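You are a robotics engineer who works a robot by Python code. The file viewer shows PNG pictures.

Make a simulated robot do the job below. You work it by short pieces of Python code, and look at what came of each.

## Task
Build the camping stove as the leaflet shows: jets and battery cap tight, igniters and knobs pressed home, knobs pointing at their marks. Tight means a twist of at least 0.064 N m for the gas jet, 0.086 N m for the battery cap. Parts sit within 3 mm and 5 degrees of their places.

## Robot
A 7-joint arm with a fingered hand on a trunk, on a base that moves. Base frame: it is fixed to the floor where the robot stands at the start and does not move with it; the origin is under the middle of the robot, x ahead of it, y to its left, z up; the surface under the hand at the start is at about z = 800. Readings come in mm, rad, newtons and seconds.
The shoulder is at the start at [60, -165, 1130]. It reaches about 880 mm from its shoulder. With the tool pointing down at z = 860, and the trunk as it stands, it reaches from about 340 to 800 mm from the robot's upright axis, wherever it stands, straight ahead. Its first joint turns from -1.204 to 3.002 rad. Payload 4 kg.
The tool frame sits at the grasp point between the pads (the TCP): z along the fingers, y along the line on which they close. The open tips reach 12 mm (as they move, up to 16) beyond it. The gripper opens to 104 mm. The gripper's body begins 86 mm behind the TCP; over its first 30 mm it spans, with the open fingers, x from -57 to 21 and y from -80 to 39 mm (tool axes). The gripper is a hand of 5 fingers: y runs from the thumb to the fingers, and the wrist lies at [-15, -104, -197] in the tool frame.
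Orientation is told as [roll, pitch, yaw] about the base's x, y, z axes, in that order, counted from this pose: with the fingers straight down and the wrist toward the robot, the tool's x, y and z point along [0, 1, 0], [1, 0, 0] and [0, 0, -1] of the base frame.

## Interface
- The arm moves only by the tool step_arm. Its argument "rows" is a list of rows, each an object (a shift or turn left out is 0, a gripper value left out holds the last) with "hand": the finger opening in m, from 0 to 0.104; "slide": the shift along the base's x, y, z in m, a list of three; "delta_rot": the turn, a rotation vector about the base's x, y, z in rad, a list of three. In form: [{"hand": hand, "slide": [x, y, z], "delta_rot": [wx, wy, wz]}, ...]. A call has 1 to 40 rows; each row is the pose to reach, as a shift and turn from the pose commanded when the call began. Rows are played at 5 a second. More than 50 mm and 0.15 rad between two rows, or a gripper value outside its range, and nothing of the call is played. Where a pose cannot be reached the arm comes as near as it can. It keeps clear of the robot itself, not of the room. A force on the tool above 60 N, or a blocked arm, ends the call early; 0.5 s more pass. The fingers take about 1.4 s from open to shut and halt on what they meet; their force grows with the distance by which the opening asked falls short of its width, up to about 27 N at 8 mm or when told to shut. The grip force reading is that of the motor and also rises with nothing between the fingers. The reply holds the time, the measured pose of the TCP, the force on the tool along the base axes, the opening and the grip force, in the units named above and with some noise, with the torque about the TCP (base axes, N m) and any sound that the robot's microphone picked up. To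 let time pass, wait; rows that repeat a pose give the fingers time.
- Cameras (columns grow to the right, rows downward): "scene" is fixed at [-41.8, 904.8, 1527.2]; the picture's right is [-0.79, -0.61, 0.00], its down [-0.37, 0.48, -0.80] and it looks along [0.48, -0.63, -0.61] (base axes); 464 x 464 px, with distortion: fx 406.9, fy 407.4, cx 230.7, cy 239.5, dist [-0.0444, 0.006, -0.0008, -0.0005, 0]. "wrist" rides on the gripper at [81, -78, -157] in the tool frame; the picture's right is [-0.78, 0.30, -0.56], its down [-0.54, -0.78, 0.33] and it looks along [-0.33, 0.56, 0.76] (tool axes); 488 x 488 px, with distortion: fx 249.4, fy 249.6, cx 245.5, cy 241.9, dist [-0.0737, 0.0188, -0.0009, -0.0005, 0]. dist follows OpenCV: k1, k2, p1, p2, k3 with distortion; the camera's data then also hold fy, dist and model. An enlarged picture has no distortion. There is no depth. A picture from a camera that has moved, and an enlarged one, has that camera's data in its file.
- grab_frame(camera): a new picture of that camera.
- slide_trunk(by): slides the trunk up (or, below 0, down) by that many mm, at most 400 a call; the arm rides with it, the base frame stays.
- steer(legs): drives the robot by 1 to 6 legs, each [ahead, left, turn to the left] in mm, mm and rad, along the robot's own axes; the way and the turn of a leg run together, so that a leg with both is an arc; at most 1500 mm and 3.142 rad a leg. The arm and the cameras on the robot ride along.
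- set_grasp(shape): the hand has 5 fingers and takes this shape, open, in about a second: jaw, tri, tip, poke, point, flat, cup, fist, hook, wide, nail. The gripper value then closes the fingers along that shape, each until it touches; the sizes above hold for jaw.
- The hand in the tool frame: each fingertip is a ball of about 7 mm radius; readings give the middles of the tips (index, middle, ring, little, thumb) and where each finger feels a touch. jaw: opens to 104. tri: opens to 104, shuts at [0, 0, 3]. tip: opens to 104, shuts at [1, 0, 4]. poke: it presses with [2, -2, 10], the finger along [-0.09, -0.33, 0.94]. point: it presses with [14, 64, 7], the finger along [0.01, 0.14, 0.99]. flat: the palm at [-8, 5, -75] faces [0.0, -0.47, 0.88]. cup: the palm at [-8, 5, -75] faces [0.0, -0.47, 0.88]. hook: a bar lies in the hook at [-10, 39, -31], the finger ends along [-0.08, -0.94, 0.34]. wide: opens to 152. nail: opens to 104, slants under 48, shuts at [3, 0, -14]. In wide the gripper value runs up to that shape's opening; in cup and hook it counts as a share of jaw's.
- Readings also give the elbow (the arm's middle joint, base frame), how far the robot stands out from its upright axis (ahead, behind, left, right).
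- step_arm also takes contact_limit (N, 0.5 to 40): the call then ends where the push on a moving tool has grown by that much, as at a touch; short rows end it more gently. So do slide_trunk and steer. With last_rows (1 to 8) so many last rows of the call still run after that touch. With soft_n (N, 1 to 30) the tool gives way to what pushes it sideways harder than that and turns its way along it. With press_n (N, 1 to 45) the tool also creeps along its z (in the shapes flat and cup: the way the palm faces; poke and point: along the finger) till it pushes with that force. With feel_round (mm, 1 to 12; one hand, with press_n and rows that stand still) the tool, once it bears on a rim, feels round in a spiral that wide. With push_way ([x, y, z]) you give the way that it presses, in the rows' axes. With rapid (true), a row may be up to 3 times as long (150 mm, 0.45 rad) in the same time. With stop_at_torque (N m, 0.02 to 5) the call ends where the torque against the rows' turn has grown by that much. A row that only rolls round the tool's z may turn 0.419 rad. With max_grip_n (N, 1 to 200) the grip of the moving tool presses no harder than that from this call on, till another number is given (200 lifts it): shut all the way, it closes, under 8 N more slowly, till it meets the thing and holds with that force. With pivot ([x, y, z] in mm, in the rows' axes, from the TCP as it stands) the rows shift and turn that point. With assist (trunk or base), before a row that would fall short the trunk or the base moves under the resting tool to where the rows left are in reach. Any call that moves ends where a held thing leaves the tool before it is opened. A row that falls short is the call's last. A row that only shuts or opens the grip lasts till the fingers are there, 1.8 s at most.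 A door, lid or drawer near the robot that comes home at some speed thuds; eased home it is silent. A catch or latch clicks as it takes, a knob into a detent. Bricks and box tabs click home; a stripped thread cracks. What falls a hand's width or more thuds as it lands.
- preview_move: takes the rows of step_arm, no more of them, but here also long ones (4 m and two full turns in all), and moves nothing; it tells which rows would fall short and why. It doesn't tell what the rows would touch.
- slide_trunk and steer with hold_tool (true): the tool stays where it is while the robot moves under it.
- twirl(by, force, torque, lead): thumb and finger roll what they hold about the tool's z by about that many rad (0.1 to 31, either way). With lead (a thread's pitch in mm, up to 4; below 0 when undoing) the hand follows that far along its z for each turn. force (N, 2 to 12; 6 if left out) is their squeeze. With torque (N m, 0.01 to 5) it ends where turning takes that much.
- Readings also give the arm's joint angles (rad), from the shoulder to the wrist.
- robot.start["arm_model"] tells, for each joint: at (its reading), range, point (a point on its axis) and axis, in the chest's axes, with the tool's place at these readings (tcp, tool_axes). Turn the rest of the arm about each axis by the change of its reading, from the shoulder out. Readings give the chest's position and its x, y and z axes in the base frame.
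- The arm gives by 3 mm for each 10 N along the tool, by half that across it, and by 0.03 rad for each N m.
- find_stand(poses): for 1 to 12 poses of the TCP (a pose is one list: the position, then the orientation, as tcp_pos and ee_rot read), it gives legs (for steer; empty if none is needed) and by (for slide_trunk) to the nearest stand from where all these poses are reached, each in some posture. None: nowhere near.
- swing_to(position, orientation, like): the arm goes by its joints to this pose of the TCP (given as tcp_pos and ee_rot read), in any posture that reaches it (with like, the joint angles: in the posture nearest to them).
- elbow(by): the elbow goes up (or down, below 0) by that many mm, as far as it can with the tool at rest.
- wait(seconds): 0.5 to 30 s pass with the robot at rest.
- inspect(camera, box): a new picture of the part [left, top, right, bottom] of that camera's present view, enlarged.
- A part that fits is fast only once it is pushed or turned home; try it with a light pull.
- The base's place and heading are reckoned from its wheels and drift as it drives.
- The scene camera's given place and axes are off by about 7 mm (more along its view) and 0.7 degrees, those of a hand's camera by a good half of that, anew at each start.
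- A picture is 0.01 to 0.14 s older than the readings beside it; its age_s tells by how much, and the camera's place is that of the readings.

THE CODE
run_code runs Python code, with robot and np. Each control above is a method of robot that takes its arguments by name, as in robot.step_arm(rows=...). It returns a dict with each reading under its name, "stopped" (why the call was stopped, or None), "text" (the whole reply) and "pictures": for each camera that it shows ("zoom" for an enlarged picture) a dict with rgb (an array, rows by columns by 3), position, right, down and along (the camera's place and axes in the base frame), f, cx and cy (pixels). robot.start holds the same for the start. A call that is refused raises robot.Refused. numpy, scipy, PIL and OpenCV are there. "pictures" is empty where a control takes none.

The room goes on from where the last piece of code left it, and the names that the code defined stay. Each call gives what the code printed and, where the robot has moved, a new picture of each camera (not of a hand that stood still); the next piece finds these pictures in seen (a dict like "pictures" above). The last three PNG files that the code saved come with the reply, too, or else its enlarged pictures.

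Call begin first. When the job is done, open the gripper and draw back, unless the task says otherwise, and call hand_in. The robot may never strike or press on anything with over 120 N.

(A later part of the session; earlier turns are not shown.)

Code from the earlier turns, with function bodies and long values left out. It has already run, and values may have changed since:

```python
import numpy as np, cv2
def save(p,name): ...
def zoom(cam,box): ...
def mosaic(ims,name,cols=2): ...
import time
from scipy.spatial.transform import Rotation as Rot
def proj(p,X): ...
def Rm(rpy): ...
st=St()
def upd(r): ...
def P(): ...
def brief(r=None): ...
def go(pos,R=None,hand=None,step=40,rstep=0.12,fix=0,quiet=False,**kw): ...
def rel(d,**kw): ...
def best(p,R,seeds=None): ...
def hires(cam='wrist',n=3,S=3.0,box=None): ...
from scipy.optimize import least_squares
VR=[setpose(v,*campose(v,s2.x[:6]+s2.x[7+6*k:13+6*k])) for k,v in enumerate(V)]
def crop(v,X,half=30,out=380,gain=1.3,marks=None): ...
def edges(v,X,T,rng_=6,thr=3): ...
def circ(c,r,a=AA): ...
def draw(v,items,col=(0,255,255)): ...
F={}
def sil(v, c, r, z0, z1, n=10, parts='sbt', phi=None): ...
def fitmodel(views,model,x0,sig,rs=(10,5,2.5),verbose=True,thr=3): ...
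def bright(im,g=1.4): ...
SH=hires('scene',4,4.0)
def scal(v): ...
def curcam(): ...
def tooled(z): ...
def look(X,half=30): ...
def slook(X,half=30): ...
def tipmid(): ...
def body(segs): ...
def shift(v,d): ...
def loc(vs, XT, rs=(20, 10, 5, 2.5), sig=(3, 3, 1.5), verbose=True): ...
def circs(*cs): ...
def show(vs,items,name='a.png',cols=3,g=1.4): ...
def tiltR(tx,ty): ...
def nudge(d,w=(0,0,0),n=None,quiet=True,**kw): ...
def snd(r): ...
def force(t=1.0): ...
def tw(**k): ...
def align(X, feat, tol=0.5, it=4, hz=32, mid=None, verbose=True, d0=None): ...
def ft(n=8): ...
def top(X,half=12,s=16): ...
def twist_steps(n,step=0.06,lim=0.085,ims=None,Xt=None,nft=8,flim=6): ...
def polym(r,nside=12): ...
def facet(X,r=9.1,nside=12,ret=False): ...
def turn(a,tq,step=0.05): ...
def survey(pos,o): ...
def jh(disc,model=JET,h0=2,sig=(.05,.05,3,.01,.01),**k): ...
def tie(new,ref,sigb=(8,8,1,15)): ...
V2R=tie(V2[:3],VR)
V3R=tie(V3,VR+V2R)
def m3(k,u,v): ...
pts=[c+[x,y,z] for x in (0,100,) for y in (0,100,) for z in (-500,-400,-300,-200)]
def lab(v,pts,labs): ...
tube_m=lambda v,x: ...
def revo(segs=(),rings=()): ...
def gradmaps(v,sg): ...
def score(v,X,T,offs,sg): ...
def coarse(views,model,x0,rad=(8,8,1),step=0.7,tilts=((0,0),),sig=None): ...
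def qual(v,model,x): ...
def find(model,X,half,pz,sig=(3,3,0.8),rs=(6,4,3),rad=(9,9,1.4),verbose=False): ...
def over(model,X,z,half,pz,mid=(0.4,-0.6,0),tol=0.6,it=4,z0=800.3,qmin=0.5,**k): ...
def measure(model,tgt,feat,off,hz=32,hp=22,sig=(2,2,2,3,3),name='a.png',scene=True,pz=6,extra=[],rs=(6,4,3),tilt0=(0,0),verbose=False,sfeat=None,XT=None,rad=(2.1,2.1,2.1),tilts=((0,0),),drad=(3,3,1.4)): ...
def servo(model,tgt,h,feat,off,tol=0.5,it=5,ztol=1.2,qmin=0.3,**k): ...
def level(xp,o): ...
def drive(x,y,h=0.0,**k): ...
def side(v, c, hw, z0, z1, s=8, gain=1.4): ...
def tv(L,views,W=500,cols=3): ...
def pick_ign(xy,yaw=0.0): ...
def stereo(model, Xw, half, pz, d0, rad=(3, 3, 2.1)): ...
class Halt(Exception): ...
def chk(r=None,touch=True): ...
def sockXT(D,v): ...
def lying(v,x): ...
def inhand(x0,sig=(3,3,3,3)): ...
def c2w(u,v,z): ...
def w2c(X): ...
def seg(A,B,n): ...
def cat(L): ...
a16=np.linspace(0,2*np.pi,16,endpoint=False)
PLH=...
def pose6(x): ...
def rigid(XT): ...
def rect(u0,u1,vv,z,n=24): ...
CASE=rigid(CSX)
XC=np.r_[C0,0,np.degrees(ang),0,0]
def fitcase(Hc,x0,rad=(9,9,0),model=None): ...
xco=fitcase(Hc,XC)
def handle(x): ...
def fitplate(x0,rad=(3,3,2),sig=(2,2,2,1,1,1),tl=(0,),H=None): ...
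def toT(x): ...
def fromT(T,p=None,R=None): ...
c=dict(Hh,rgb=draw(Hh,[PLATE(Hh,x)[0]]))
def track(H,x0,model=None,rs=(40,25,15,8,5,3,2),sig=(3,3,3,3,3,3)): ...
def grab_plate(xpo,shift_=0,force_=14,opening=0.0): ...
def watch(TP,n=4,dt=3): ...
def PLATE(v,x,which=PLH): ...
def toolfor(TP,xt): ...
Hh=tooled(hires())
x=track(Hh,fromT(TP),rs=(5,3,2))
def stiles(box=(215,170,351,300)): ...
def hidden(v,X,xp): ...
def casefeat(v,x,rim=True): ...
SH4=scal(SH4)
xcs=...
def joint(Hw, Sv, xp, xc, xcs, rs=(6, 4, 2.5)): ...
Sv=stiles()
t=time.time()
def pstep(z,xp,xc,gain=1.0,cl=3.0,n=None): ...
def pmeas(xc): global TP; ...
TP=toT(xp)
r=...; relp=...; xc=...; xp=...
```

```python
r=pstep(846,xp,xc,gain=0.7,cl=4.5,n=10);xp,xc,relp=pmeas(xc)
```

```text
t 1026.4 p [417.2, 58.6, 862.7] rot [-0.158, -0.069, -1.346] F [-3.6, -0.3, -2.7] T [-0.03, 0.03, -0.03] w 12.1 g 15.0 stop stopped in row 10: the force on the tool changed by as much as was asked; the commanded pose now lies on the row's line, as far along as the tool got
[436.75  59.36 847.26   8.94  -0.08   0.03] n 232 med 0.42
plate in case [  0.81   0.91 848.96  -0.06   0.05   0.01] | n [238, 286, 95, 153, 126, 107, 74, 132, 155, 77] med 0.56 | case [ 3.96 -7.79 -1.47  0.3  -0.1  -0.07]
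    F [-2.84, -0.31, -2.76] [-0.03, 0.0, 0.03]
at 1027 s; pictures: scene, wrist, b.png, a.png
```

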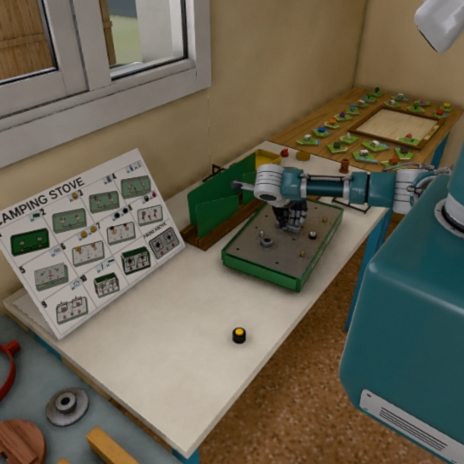

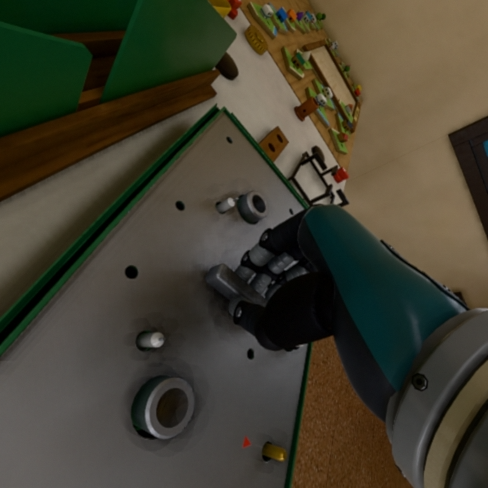

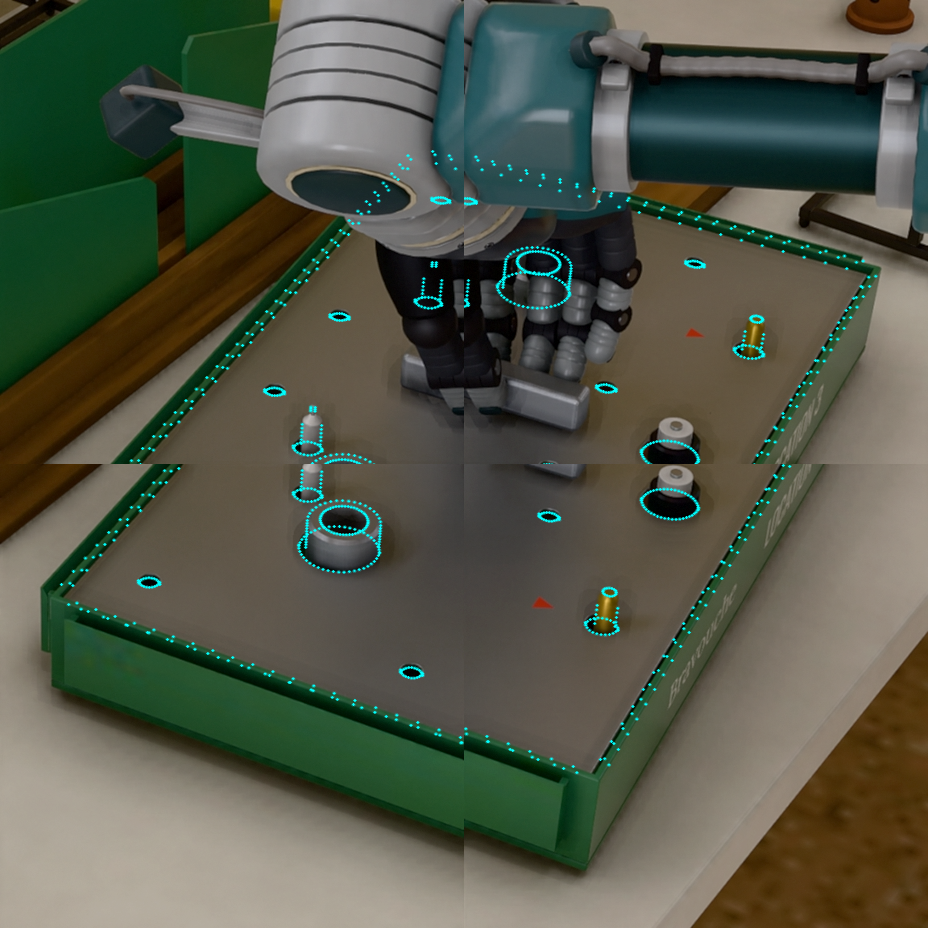

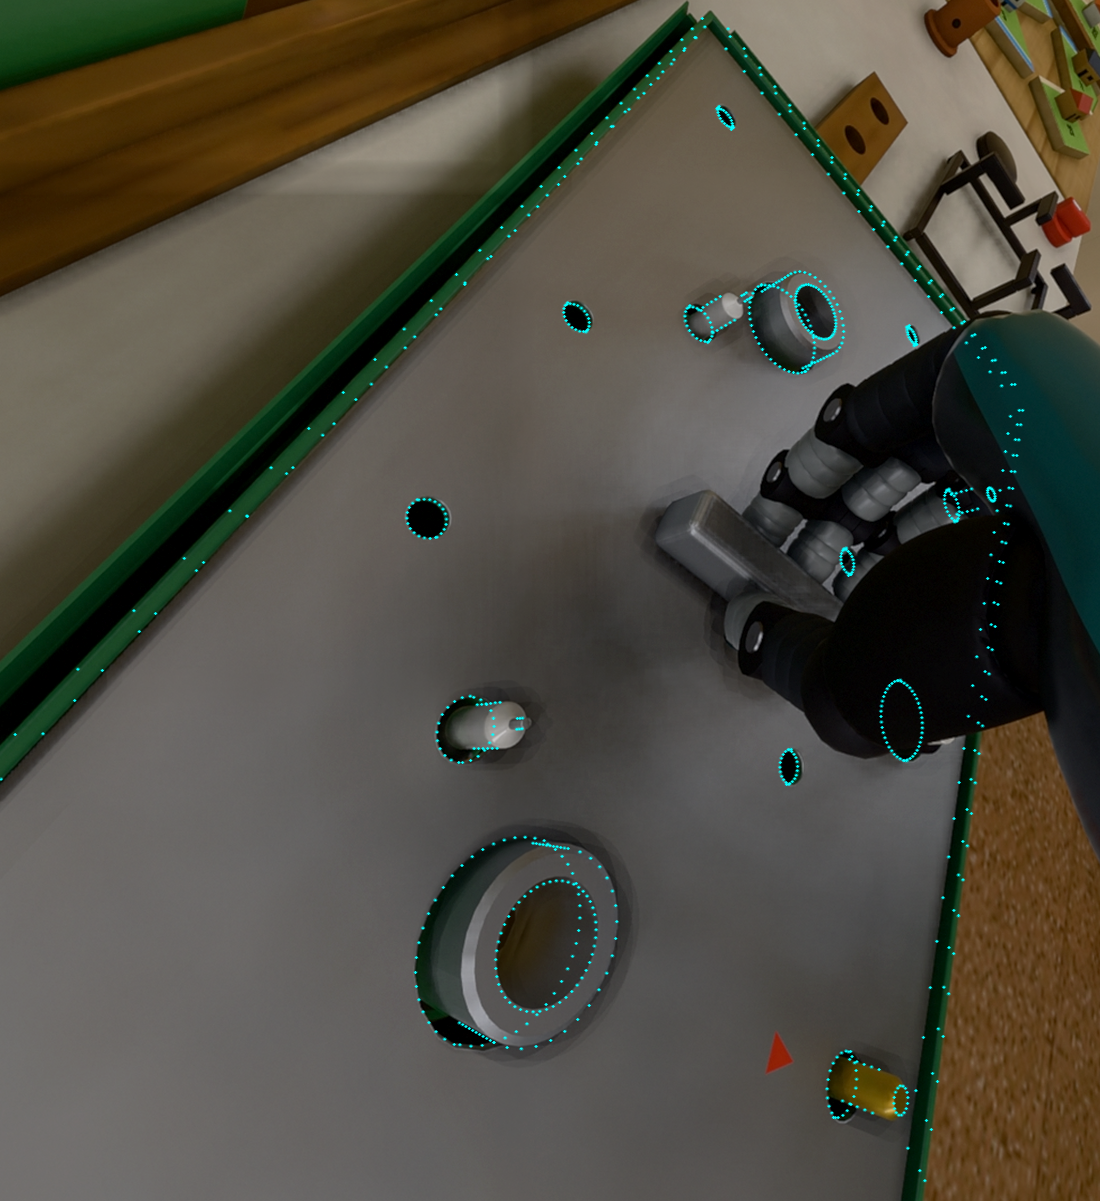

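```python
nudge([-1.6,-0.8,-1.5],n=2);f=force();print(f,P())
for i in range(3):
    if f[2]>0: break
    nudge([0.2*f[0],0.2*f[1],-1.2],n=2);f=force();print(f,P())
upd(robot.step_arm(rows=[{'hand':0.016},{'hand':0.024},{'hand':0.032}]));snd(st.r)
p0=P();nudge([0,0,24]);rel([0,0,30],quiet=True)
go([410,60,925],[0,0,-1.0],quiet=True);go([400,120,930],[0,0,0.3],quiet=True)
upd(robot.wait(seconds=1));H=tooled(hires());xc=fitcase(H,np.r_[xc[:4],0,0],rad=(5,5,0))
x=track(H,np.r_[xc[:2],xc[2]+849,xc[3],0,0],rs=(6,4,3))
xp,xc,relp=joint(H,stiles(),x,xc,xcs,rs=(6,4,3));mosaic(joint.s,'b.png');save({'rgb':joint.w[350:,:1100]},'a.png')
```

```text
[-1.42 -1.31 -0.6 ] [416.8  58.8 862.7]
[-0.43  1.02  2.26] [417.5  59.1 863.3]
[437.75  59.31  -0.17   9.04   0.01  -0.  ] n 209 med 0.3
[438.61  60.   848.44   8.94  -0.05  -0.05] n 328 med 0.41
plate in case [  0.97   0.6  848.99  -0.09  -0.07   0.01] | n [330, 347, 131, 156, 118, 104, 96, 132, 154, 61] med 0.49 | case [ 5.88 -4.28 -0.38  0.33  0.09 -0.1 ]
at 1040 s; pictures: scene, wrist, b.png, a.png
```

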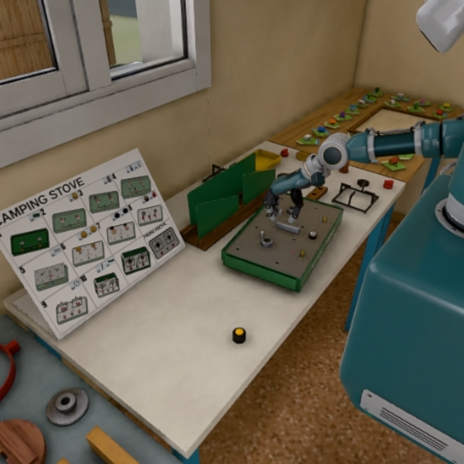

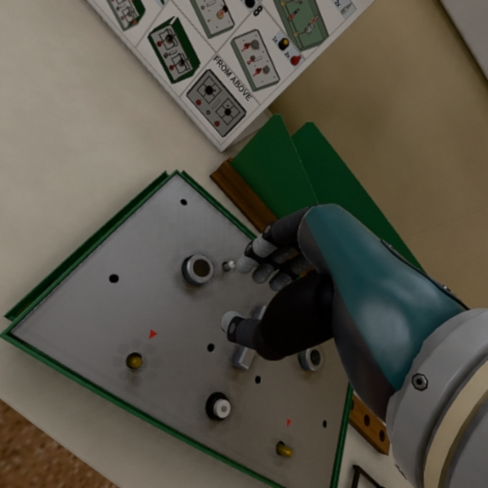

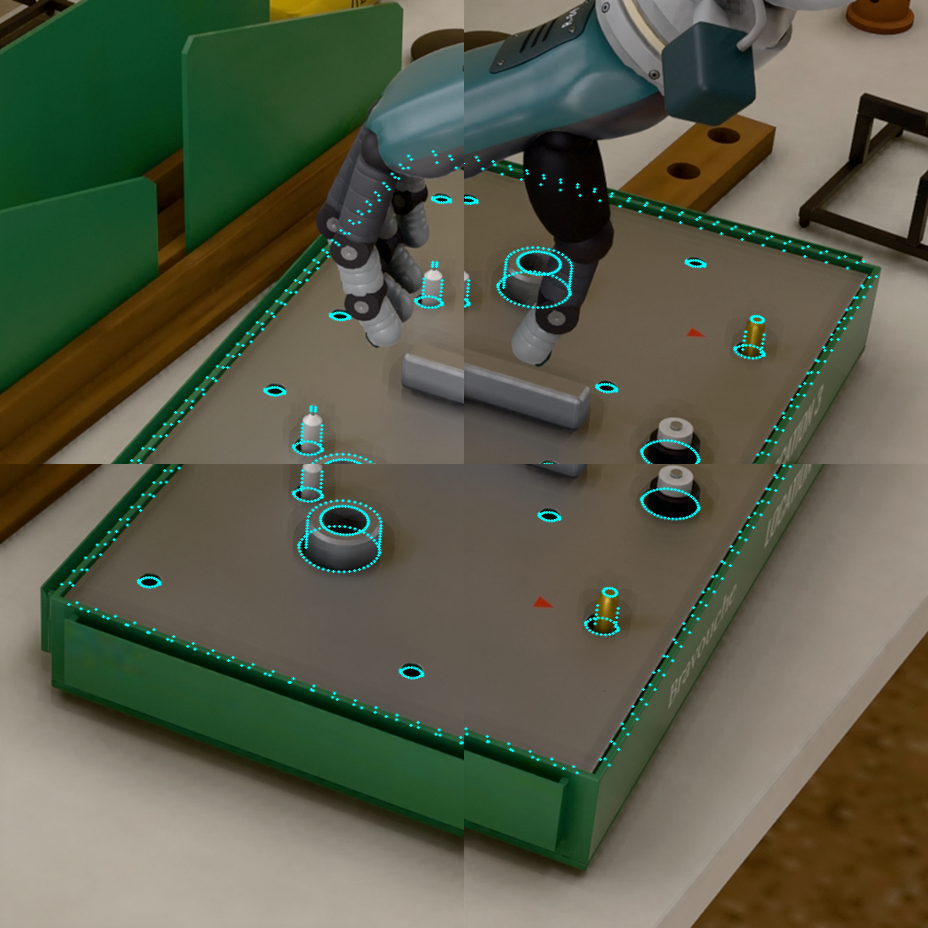

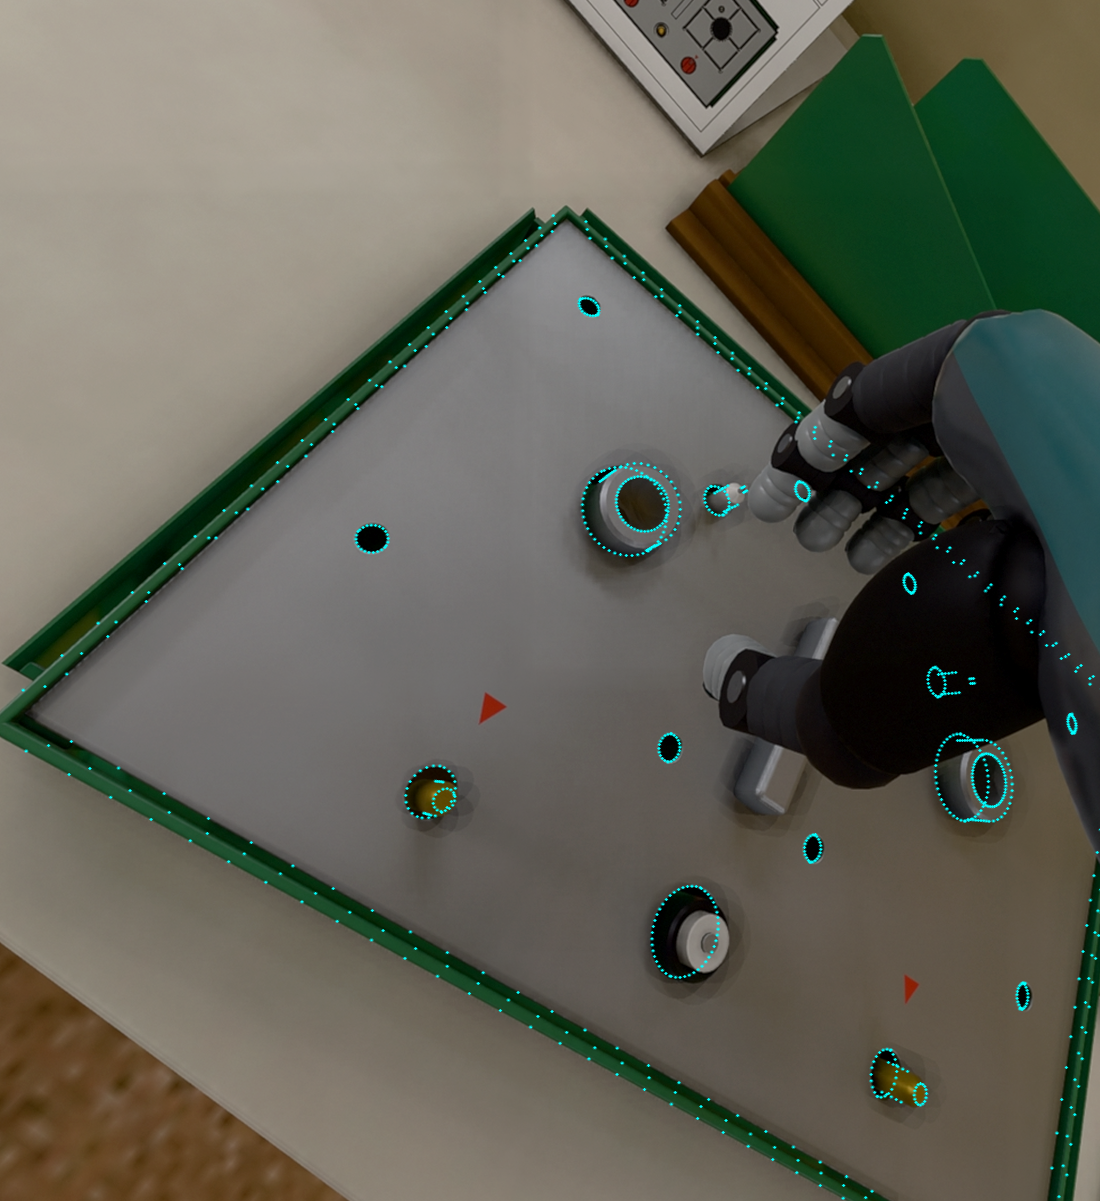

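```python
go([520,330,960],[0,0,0.55],quiet=True);upd(robot.wait(seconds=0.5))
# leaflet plane from matched points
Lp=pts[(pts[:,0]>620)&(pts[:,0]<800)&(pts[:,1]>265)&(pts[:,1]<690)&(pts[:,2]>805)];c=Lp.mean(0);n_=np.linalg.svd(Lp-c)[2][2];n_*=-np.sign(n_[0]);eu=np.cross([0,0,1.],n_);eu/=np.linalg.norm(eu);ev=np.cross(n_,eu);print(len(Lp),c,n_,eu,ev)
L0=np.array([628,262,802.]);L0-=n_*np.dot(L0-c,n_)
def panel(a,b,half=56,s=6.5):
    Xc=L0+eu*a+ev*b;v=shift(look(Xc+[4,-5,0],half*1.05),[-4,5,0]);N=int(2*half*s);jj,ii=np.meshgrid(np.arange(N),np.arange(N))
    X=Xc+np.outer((jj/s-half).ravel(),eu)+np.outer((half-ii/s).ravel(),ev);uv=proj(v,X).reshape(N,N,2).astype(np.float32)
    return bright(cv2.remap(v['rgb'],uv[...,0],uv[...,1],cv2.INTER_CUBIC),1.4)
mosaic([panel(-58,48),panel(-158,48),panel(-258,48),panel(-58,135)],'a.png',2)
mosaic([panel(-258,135),panel(-158,135)],'b.png',2)
```

```text
Traceback (most recent call last):
  File "code105", line 3, in <module>
    Lp=pts[(pts[:,0]>620)&(pts[:,0]<800)&(pts[:,1]>265)&(pts[:,1]<690)&(pts[:,2]>805)];c=Lp.mean(0);n_=np.linalg.svd(Lp-c)[2][2];n_*=-np.sign(n_[0]);eu=np.cross([0,0,1.],n_);eu/=np.linalg.norm(eu);ev=np.cross(n_,eu);print(len(Lp),c,n_,eu,ev)
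            ~~~^^^^^
TypeError: list indices must be integers or slices, not tuple
at 1043 s; pictures: scene, wrist
```

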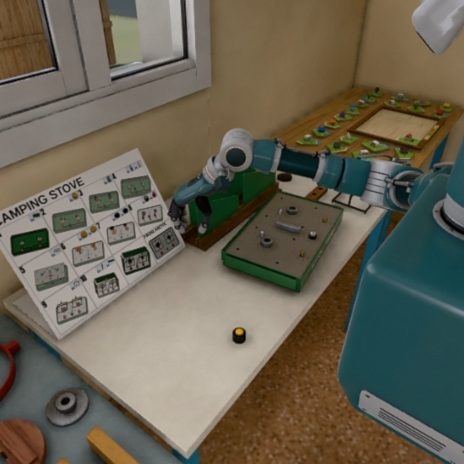

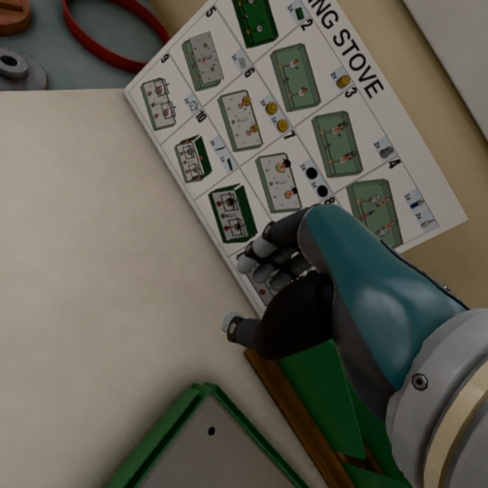

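```python
go([520,200,1000],[0,0,0.45],quiet=True);upd(robot.wait(seconds=0.5))
L0=np.array([627,261,802.]);ev=np.array([777,259.5,1062.])-L0;ev/=np.linalg.norm(ev);eu=np.array([0.015,-1,0]);eu-=ev*np.dot(eu,ev);eu/=np.linalg.norm(eu)
def panel(a,b,half=56,s=6.5):
    Xc=L0+eu*a+ev*b;v=shift(look(Xc+[4,-5,0],half*1.15),[-4,5,0]);N=int(2*half*s);jj,ii=np.meshgrid(np.arange(N),np.arange(N))
    X=Xc+np.outer((jj/s-half).ravel(),eu)+np.outer((half-ii/s).ravel(),ev);uv=proj(v,X).reshape(N,N,2).astype(np.float32)
    return bright(cv2.remap(v['rgb'],uv[...,0],uv[...,1],cv2.INTER_CUBIC),1.4)
mosaic([panel(-58,48),panel(-158,48),panel(-258,48),panel(-58,135)],'a.png',2)
mosaic([panel(-258,135),panel(-158,135)],'b.png',2)
```

```text
at 1044 s; pictures: scene, wrist, a.png, b.png
```

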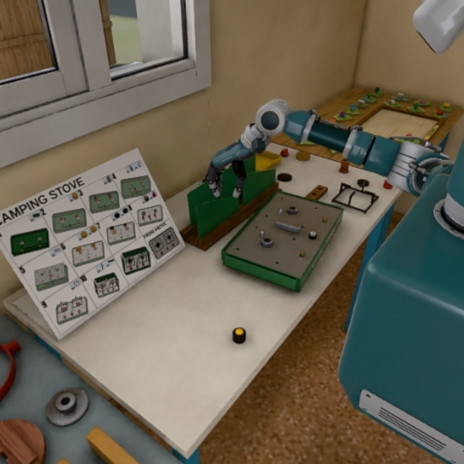

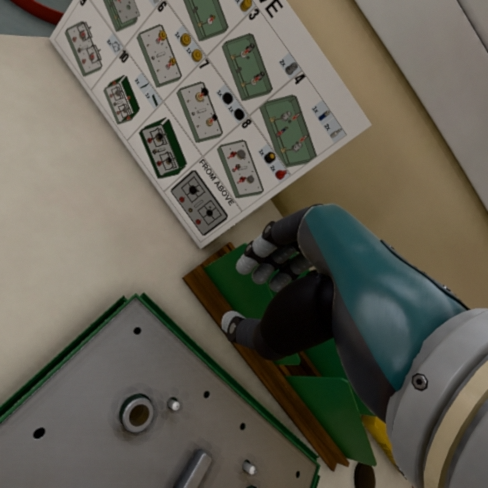

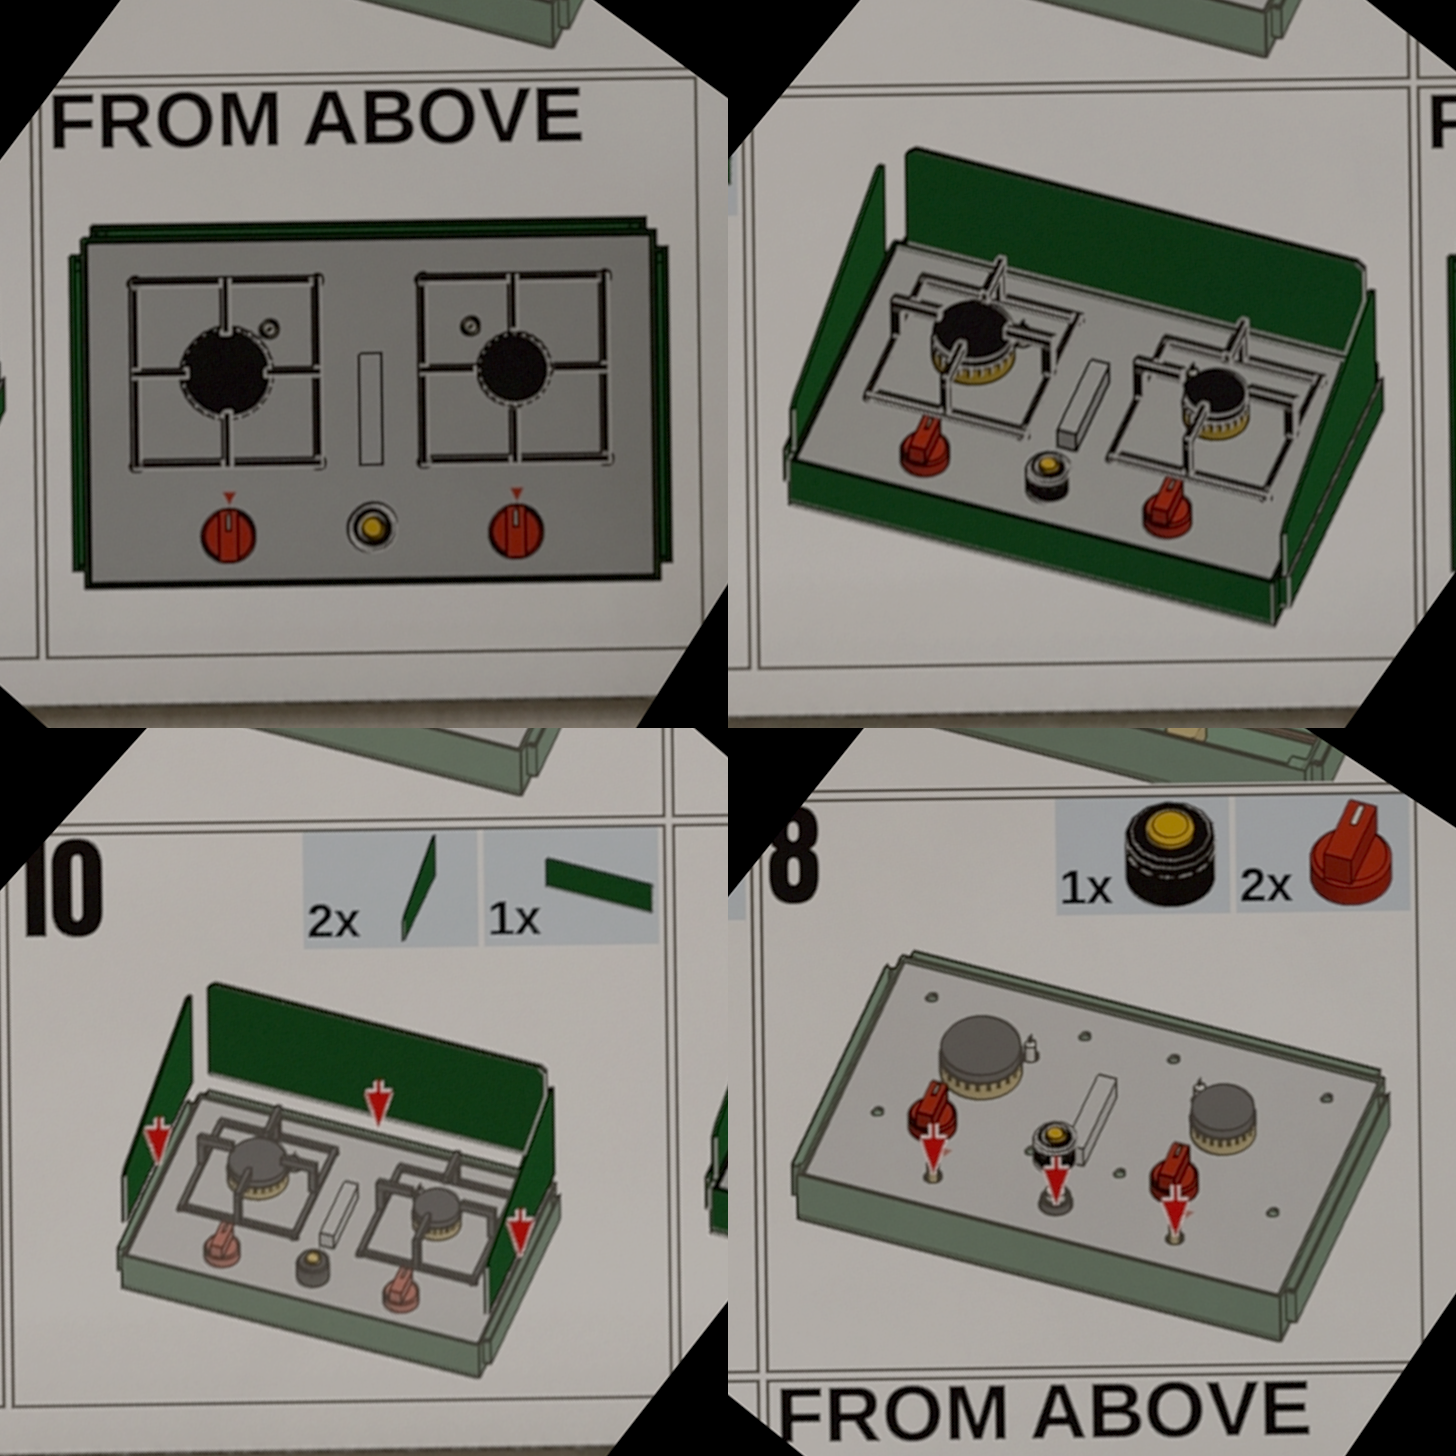

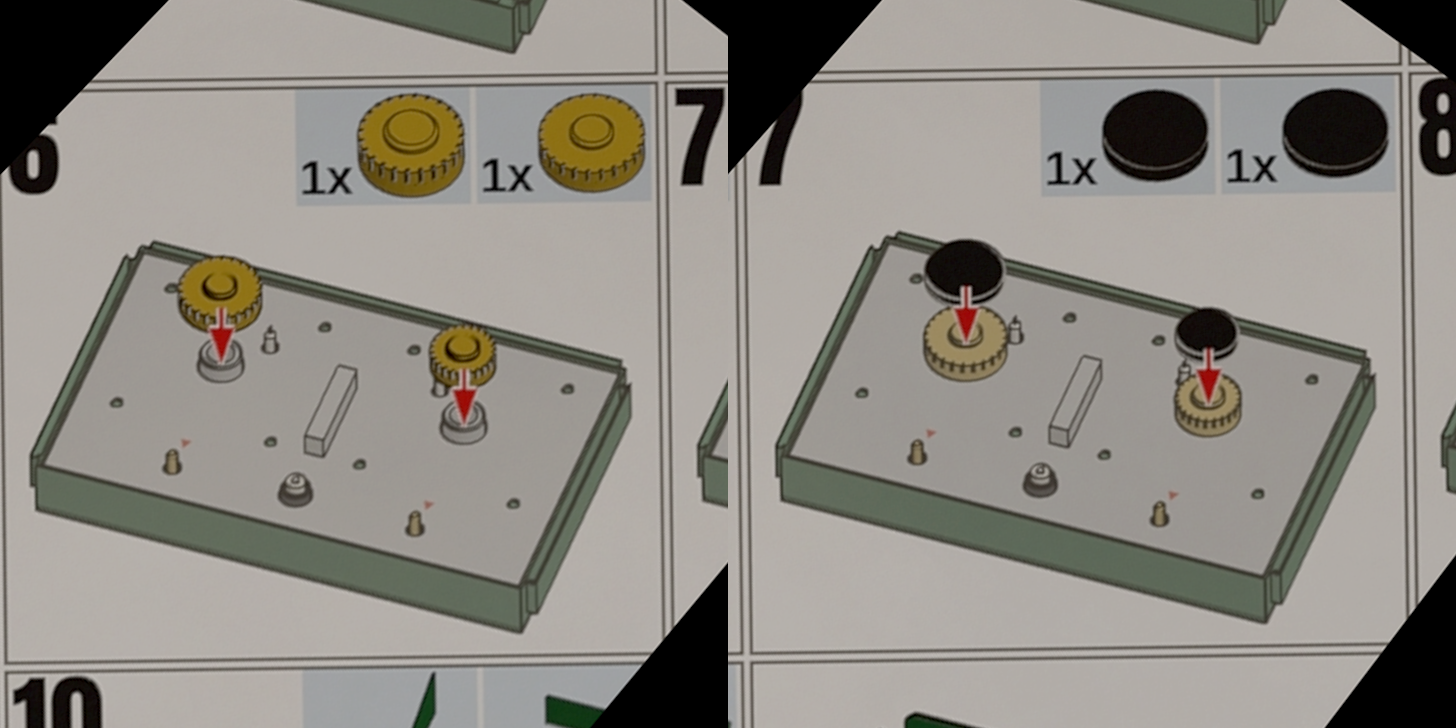

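```python
import inspect as _I
print(brief())
r=robot.grab_frame(camera='scene')
r2=robot.grab_frame(camera='wrist')
from PIL import Image
Image.fromarray(np.hstack([np.pad(r['pictures']['scene']['rgb'],((0,24),(0,0),(0,0))),r2['pictures']['wrist']['rgb']])).save('now.png')
```

```text
t 1044.5 p [519.4, 199.2, 996.9] rot [0.004, -0.004, 0.449] F [0.2, 0.2, -0.9] T [-0.01, -0.02, -0.01] w 30.6 g 0.1 stop None
None
at 1044 s; pictures: now.png
```

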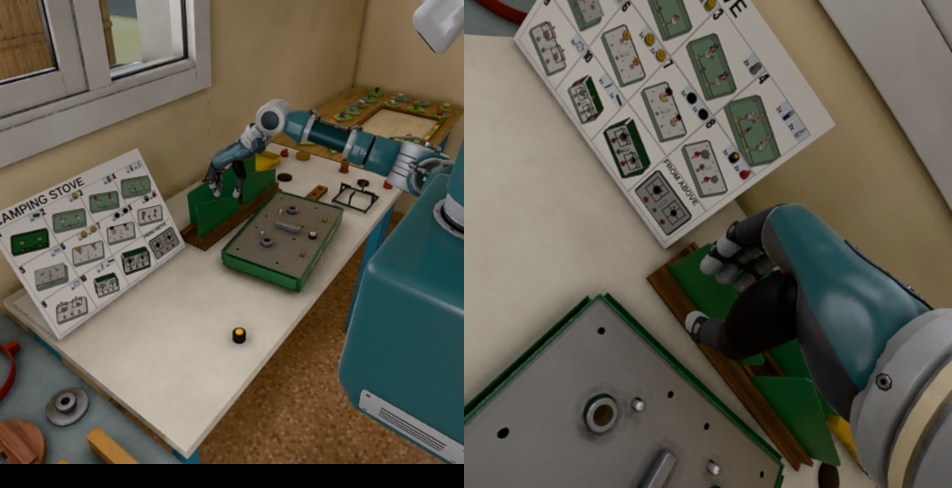

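```python
def zi(cam,box):
    r=robot.inspect(camera=cam,box=box)
    return r['pictures']['zoom']
a=zi('wrist',[125,15,205,95]); b=zi('wrist',[160,72,240,152]); c=zi('wrist',[200,128,280,208]); d=zi('wrist',[160,160,240,240])
ims=[np.clip(x['rgb']*1.4,0,255).astype(np.uint8) for x in (a,b,c,d)]
Image.fromarray(np.vstack([np.hstack(ims[:2]),np.hstack(ims[2:])])).save('leaf.png')
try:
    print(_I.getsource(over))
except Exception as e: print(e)
print(type(VR),len(VR),len(V2R),len(V3R))
```

```text
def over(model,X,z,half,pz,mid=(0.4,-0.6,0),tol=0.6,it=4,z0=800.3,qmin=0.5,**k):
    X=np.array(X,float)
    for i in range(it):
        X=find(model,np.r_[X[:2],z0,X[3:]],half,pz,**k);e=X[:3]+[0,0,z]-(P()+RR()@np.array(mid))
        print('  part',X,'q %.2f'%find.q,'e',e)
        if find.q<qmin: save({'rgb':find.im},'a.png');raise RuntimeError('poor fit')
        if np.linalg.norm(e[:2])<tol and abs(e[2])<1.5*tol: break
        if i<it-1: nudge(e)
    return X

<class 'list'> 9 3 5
at 1044 s; pictures: leaf.png
```

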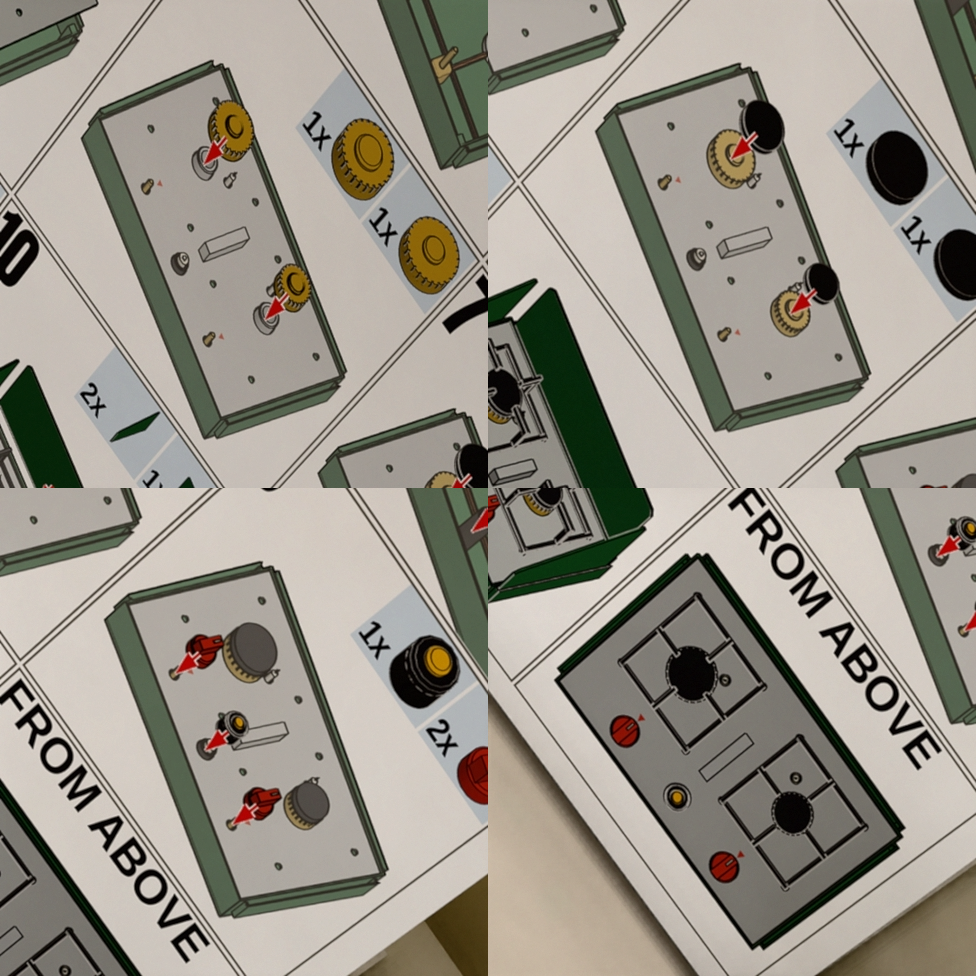

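```python
parts={'LH':(649,-460,808),'SH':(785,18,808),'LC':(616,-268,805),'SC':(371,-408,805),'K1':(288,-443,810),'K2':(717,-433,810)}
allv=VR+V2R+V3R
ims=[]
for k,X in parts.items():
    sc=[]
    for i,v in enumerate(allv):
        d=np.dot(np.array(X)-v['position'],v['along'])
        if d<50: continue
        u=proj(v,X);H_,W_=v['rgb'].shape[:2]
        if 80<u[0]<W_-80 and 80<u[1]<H_-80: sc.append((np.linalg.norm(np.array(X)-v['position']),i))
    sc.sort();print(k,[(int(a),b) for a,b in sc])
    for a,i in sc[:4]: ims.append(crop(allv[i],X,45,out=250,gain=1.5)['rgb'])
    for j in range(4-len(sc[:4])): ims.append(np.zeros((250,250,3),np.uint8))
mosaic(ims,'a.png',4)
```

```text
LH [(447, 15), (465, 16), (558, 8), (590, 14), (623, 7), (709, 0), (710, 6), (782, 1)]
SH [(446, 14), (462, 13), (498, 15), (524, 12), (536, 6), (558, 3), (562, 8), (572, 7), (595, 2), (598, 0), (600, 5), (604, 1), (630, 4), (642, 9), (777, 11)]
LC [(372, 15), (417, 16), (460, 8), (472, 14), (505, 7), (560, 6), (581, 0), (593, 12), (629, 1), (635, 5), (685, 4), (924, 11)]
SC [(358, 16), (474, 8), (520, 7), (623, 6), (670, 1)]
K1 [(546, 7), (657, 6)]
K2 [(456, 15), (499, 16), (576, 8), (579, 14), (640, 7), (716, 6), (720, 0), (732, 12), (791, 1), (849, 4)]
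at 1044 s; pictures: a.png
```

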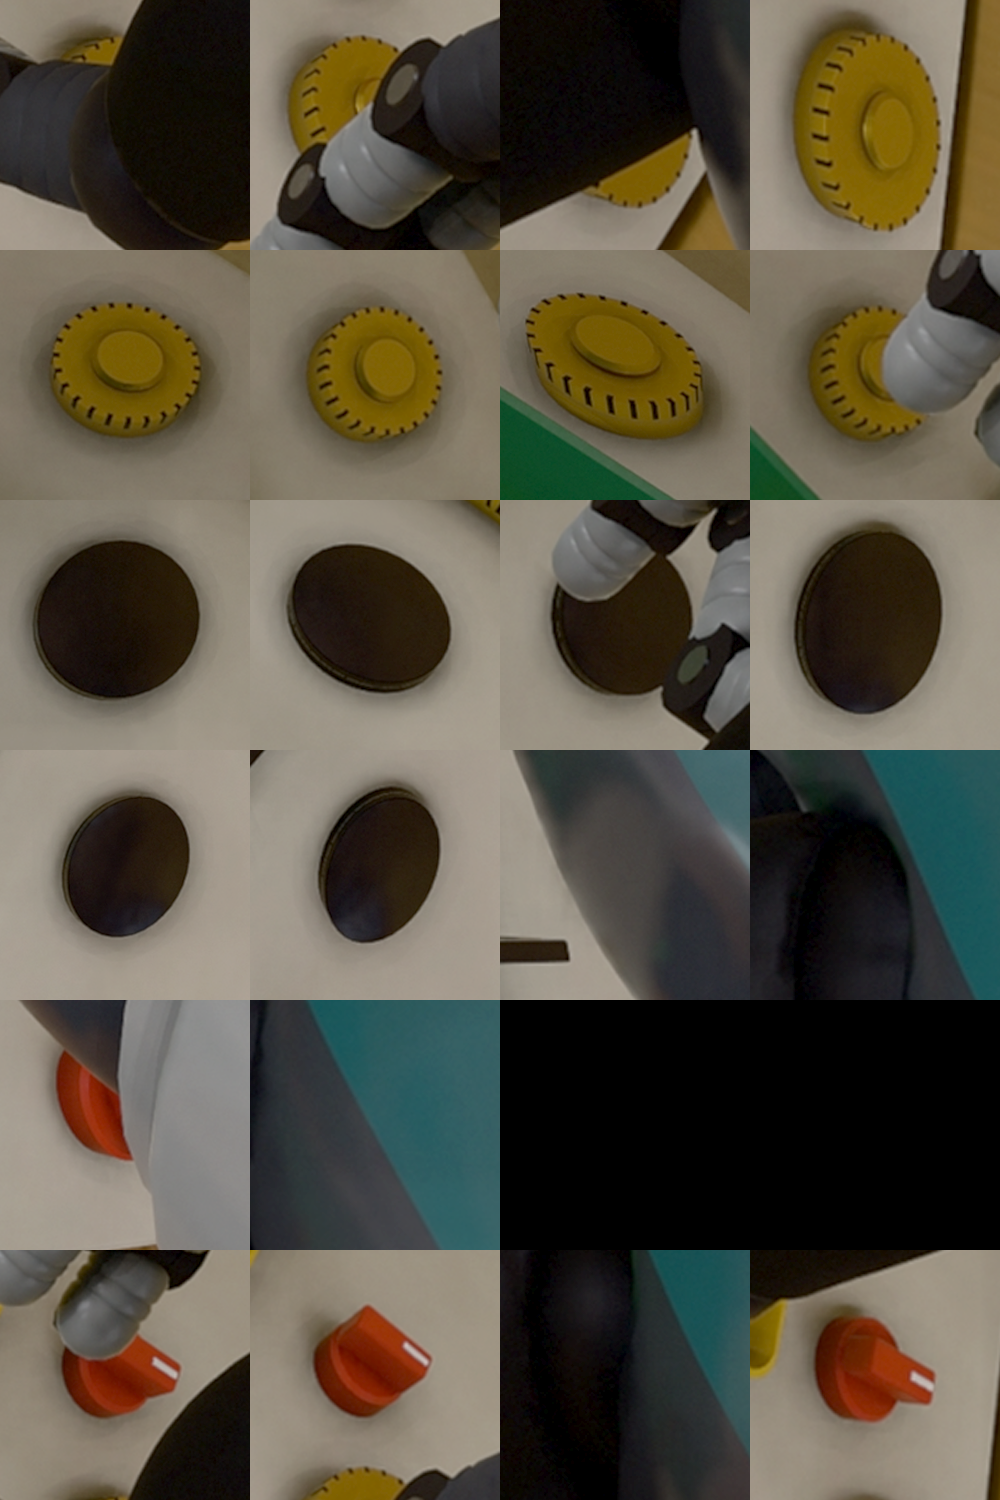

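```python
print(st.r['text'])
print(F)
for X in [(649,-460,812),(785,18,812),(616,-268,812),(371,-408,812),(288,-443,815),(717,-433,815)]:
    for yaw in (0,0.8,1.5):
        r=robot.find_stand(poses=[list(X)+[0,0,yaw],[X[0],X[1],900,0,0,yaw]])
        print(X,yaw,r['text'][:200])
```

```text
time: 1044.5
tcp_pos: [519.4, 199.2, 996.9]
ee_rot: [0.004, -0.004, 0.449]
ft_force: [0.2, 0.2, -0.9]
mean force: [-0.12, 0.21, -0.06]
torque: [-0.01, -0.02, -0.01]
width: 30.6
gripper_force: 0.1
shape: jaw
fingertips: [[5.9, 23.9, 3.9], [-11.9, 23.1, 3.6], [-28.0, 23.0, -0.2], [-41.5, 26.0, -11.6], [-0.1, -23.6, 3.0]]
joint angles: [0.827, 1.052, -0.67, 1.522, 1.33, -1.127, -0.195]
elbow: [119.5, 75.7, 1141.3]
trunk travel left (down, up): [-746.0, 164.0]
robot x, y, heading: [-81.3, 529.7, -0.002]
stands out: [668.0, 240.0, 240.0, 531.0]
chest position: [-79.0, 527.2, 1251.2]
chest axes: [[1.0, -0.0027, -0.0024], [0.0027, 1.0, 0.0037], [0.0023, -0.0037, 1.0]]
{'discL': array([419.75, 153.48, 816.  ,  20.  ]), 'discR': array([446.92, -23.78, 816.74,  20.  ]), 'studL': array([419.94, 153.74, 823.03,   3.23]), 'studR': array([447.51, -23.81, 822.13,   3.51]), 'sockL': array([450.33, 131.07, 816.5 ,   7.82]), 'sockR': array([469.4 ,   6.97, 816.5 ,   7.93]), 'stemL': array([319.12, 138.32, 865.44,   2.58]), 'stemR': array([346.39, -39.45, 864.52,   2.56]), 'batt': array([336.7 ,  49.93, 855.97,  10.4 ]), 'bore': array([336.7 ,  49.93, 856.94,   7.76])}
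(649, -460, 812) 0 legs: [[300.0, -450.0, 0.0]]
by: 0.0
(649, -460, 812) 0.8 legs: [[300.0, -525.0, 0.0]]
by: -100.0
(649, -460, 812) 1.5 legs: [[300.0, -600.0, 0.0]]
by: -100.0
(785, 18, 812) 0 legs: [[225.0, -225.0, 0.0]]
by: -100.0
(785, 18, 812) 0.8 legs: [[300.0, -300.0, 0.0]]
by: 0.0
(785, 18, 812) 1.5 legs: [[300.0, -300.0, 0.0], [0.0, 0.0, 0.262]]
by: -100.0
(616, -268, 812) 0 legs: [[225.0, -300.0, 0.0]]
by: 0.0
(616, -268, 812) 0.8 legs: [[300.0, -300.0, 0.0]]
by: -100.0
(616, -268, 812) 1.5 legs: [[300.0, -375.0, 0.0]]
by: -100.0
(371, -408, 812) 0 legs: [[75.0, -375.0, 0.0]]
by: 0.0
(371, -408, 812) 0.8 legs: [[150.0, -450.0, 0.0]]
by: 0.0
(371, -408, 812) 1.5 legs: [[225.0, -450.0, 0.0]]
by: 0.0
(288, -443, 815) 0 legs: [[75.0, -375.0, 0.0]]
by: 0.0
(288, -443, 815) 0.8 legs: [[150.0, -450.0, 0.0]]
by: 0.0
(288, -443, 815) 1.5 legs: [[225.0, -450.0, 0.0]]
by: 0.0
(717, -433, 815) 0 legs: [[300.0, -450.0, 0.0]]
by: -100.0
(717, -433, 815) 0.8 legs: [[300.0, -600.0, 0.0]]
by: 0.0
(717, -433, 815) 1.5 legs: [[300.0, -675.0, 0.0]]
by: -100.0
at 1044 s; pictures: scene, wrist
```

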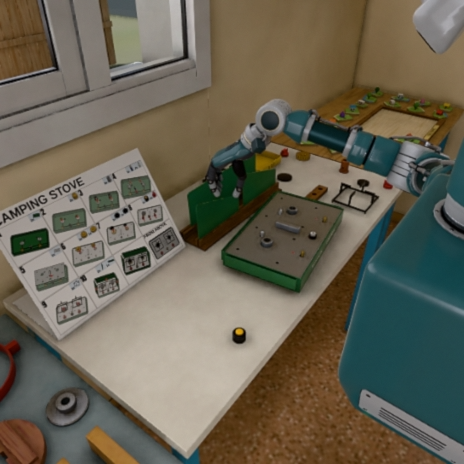

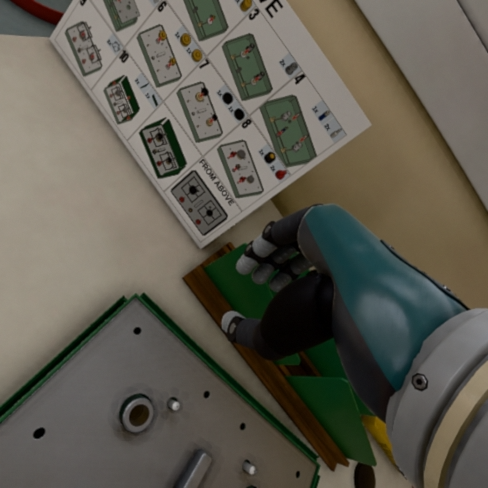

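```python
def mg(X,yaw,base,cz=1251):
    q,m,e=best(np.array(X,float)-[base[0]+2,base[1]-2,cz],Rm([0,0,yaw]))
    return m
for base in [(0,-100),(30,-100),(30,-150),(60,-100),(60,0)]:
    for cz in (1251,1200):
        print(base,cz,[[round(float(mg(X,y,base,cz)),2) for y in (0,0.4,0.8,1.2)] for X in [(649,-460,812),(616,-268,812),(717,-433,815)]])
for base in [(-60,100),(-60,200),(-60,300),(0,200)]:
    print(base,[[round(float(mg(X,y,base)),2) for y in (0,0.4,0.8,1.2,1.5)] for X in [(420,153,870),(447,-24,870)]])
```

```text
(0, -100) 1251 [[1.08, 0.89, 0.54, -1.0], [1.02, 1.1, 1.05, 0.99], [0.71, 0.38, -1.0, -1.0]]
(0, -100) 1200 [[1.2, 1.03, 0.73, -1.0], [0.92, 0.99, 1.08, 1.0], [0.86, 0.63, -1.0, -1.0]]
(30, -100) 1251 [[1.15, 1.06, 0.79, 0.26], [0.9, 0.97, 0.99, 1.0], [0.93, 0.72, -1.0, -1.0]]
(30, -100) 1200 [[1.14, 1.17, 0.92, 0.57], [0.8, 0.87, 1.01, 1.01], [1.06, 0.87, 0.5, -1.0]]
(30, -150) 1251 [[1.16, 1.07, 0.96, 0.62], [0.91, 0.96, 0.99, 1.07], [1.02, 0.86, 0.51, -1.0]]
(30, -150) 1200 [[1.05, 1.12, 0.98, 0.8], [0.8, 0.85, 0.98, 1.09], [1.14, 0.99, 0.71, -1.0]]
(60, -100) 1251 [[1.12, 1.1, 0.88, 0.65], [0.79, 0.86, 0.96, 1.02], [1.1, 0.93, 0.61, -1.0]]
(60, -100) 1200 [[1.02, 1.13, 0.9, 0.81], [0.69, 0.75, 0.88, 1.03], [1.21, 1.06, 0.78, 0.09]]
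(60, 0) 1251 [[1.09, 0.87, 0.46, -1.0], [0.85, 0.96, 1.06, 0.88], [0.82, 0.5, -1.0, -1.0]]
(60, 0) 1200 [[1.18, 0.93, 0.68, -1.0], [0.75, 0.85, 1.01, 0.88], [0.96, 0.71, -1.0, -1.0]]
(-60, 100) [[0.48, 0.59, 0.64, 0.75, 0.87], [0.51, 0.55, 0.66, 0.81, 0.94]]
(-60, 200) [[0.47, 0.48, 0.56, 0.69, 0.81], [0.53, 0.62, 0.75, 0.91, 0.86]]
(-60, 300) [[0.42, 0.47, 0.58, 0.73, 0.85], [0.65, 0.77, 0.93, 0.78, 0.76]]
(0, 200) [[0.3, 0.3, 0.37, 0.49, 0.59], [0.35, 0.43, 0.55, 0.7, 0.81]]
at 1044 s; pictures: none, as the robot has not moved
```

```python
upd(robot.set_grasp(shape='tri'))
go([500,200,1010],[0,0,0.4])
drive(-60,-100);drive(30,-100)
brief();print(st.r['elbow'],st.r['chest position'])
go([610,-420,960],[0,0,0.4],hand=104)
upd(robot.wait(seconds=0.5))
Ha=tooled(hires())
save(dict(rgb=bright(Ha['rgb'])[::2,::2]),'a.png')
```

```text
t 1046.2 p [501.5, 199.2, 1009.4] rot [-0.006, 0.003, 0.407] F [0.4, 1.7, 0.5] T [0.02, 0.03, 0.02] w 98.0 g 0.1 stop None
base [-61.0, -95.8, -0.006] None [519.8, -428.6, 1008.5]
base [27.0, -101.4, 0.002] None [612.6, -428.4, 1010.1]
t 1053.1 p [612.6, -428.4, 1010.1] rot [-0.006, 0.001, 0.403] F [-0.1, -0.9, 0.0] T [-0.07, -0.01, 0.0] w 98.0 g 0.1 stop None
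[215.3, -562.4, 1155.1] [31.5, -104.4, 1251.3]
t 1054.6 p [610.8, -419.2, 961.1] rot [-0.006, 0.001, 0.403] F [0.0, 0.1, 0.3] T [-0.02, 0.03, -0.01] w 98.0 g 0.1 stop None
at 1056 s; pictures: scene, wrist, a.png
```

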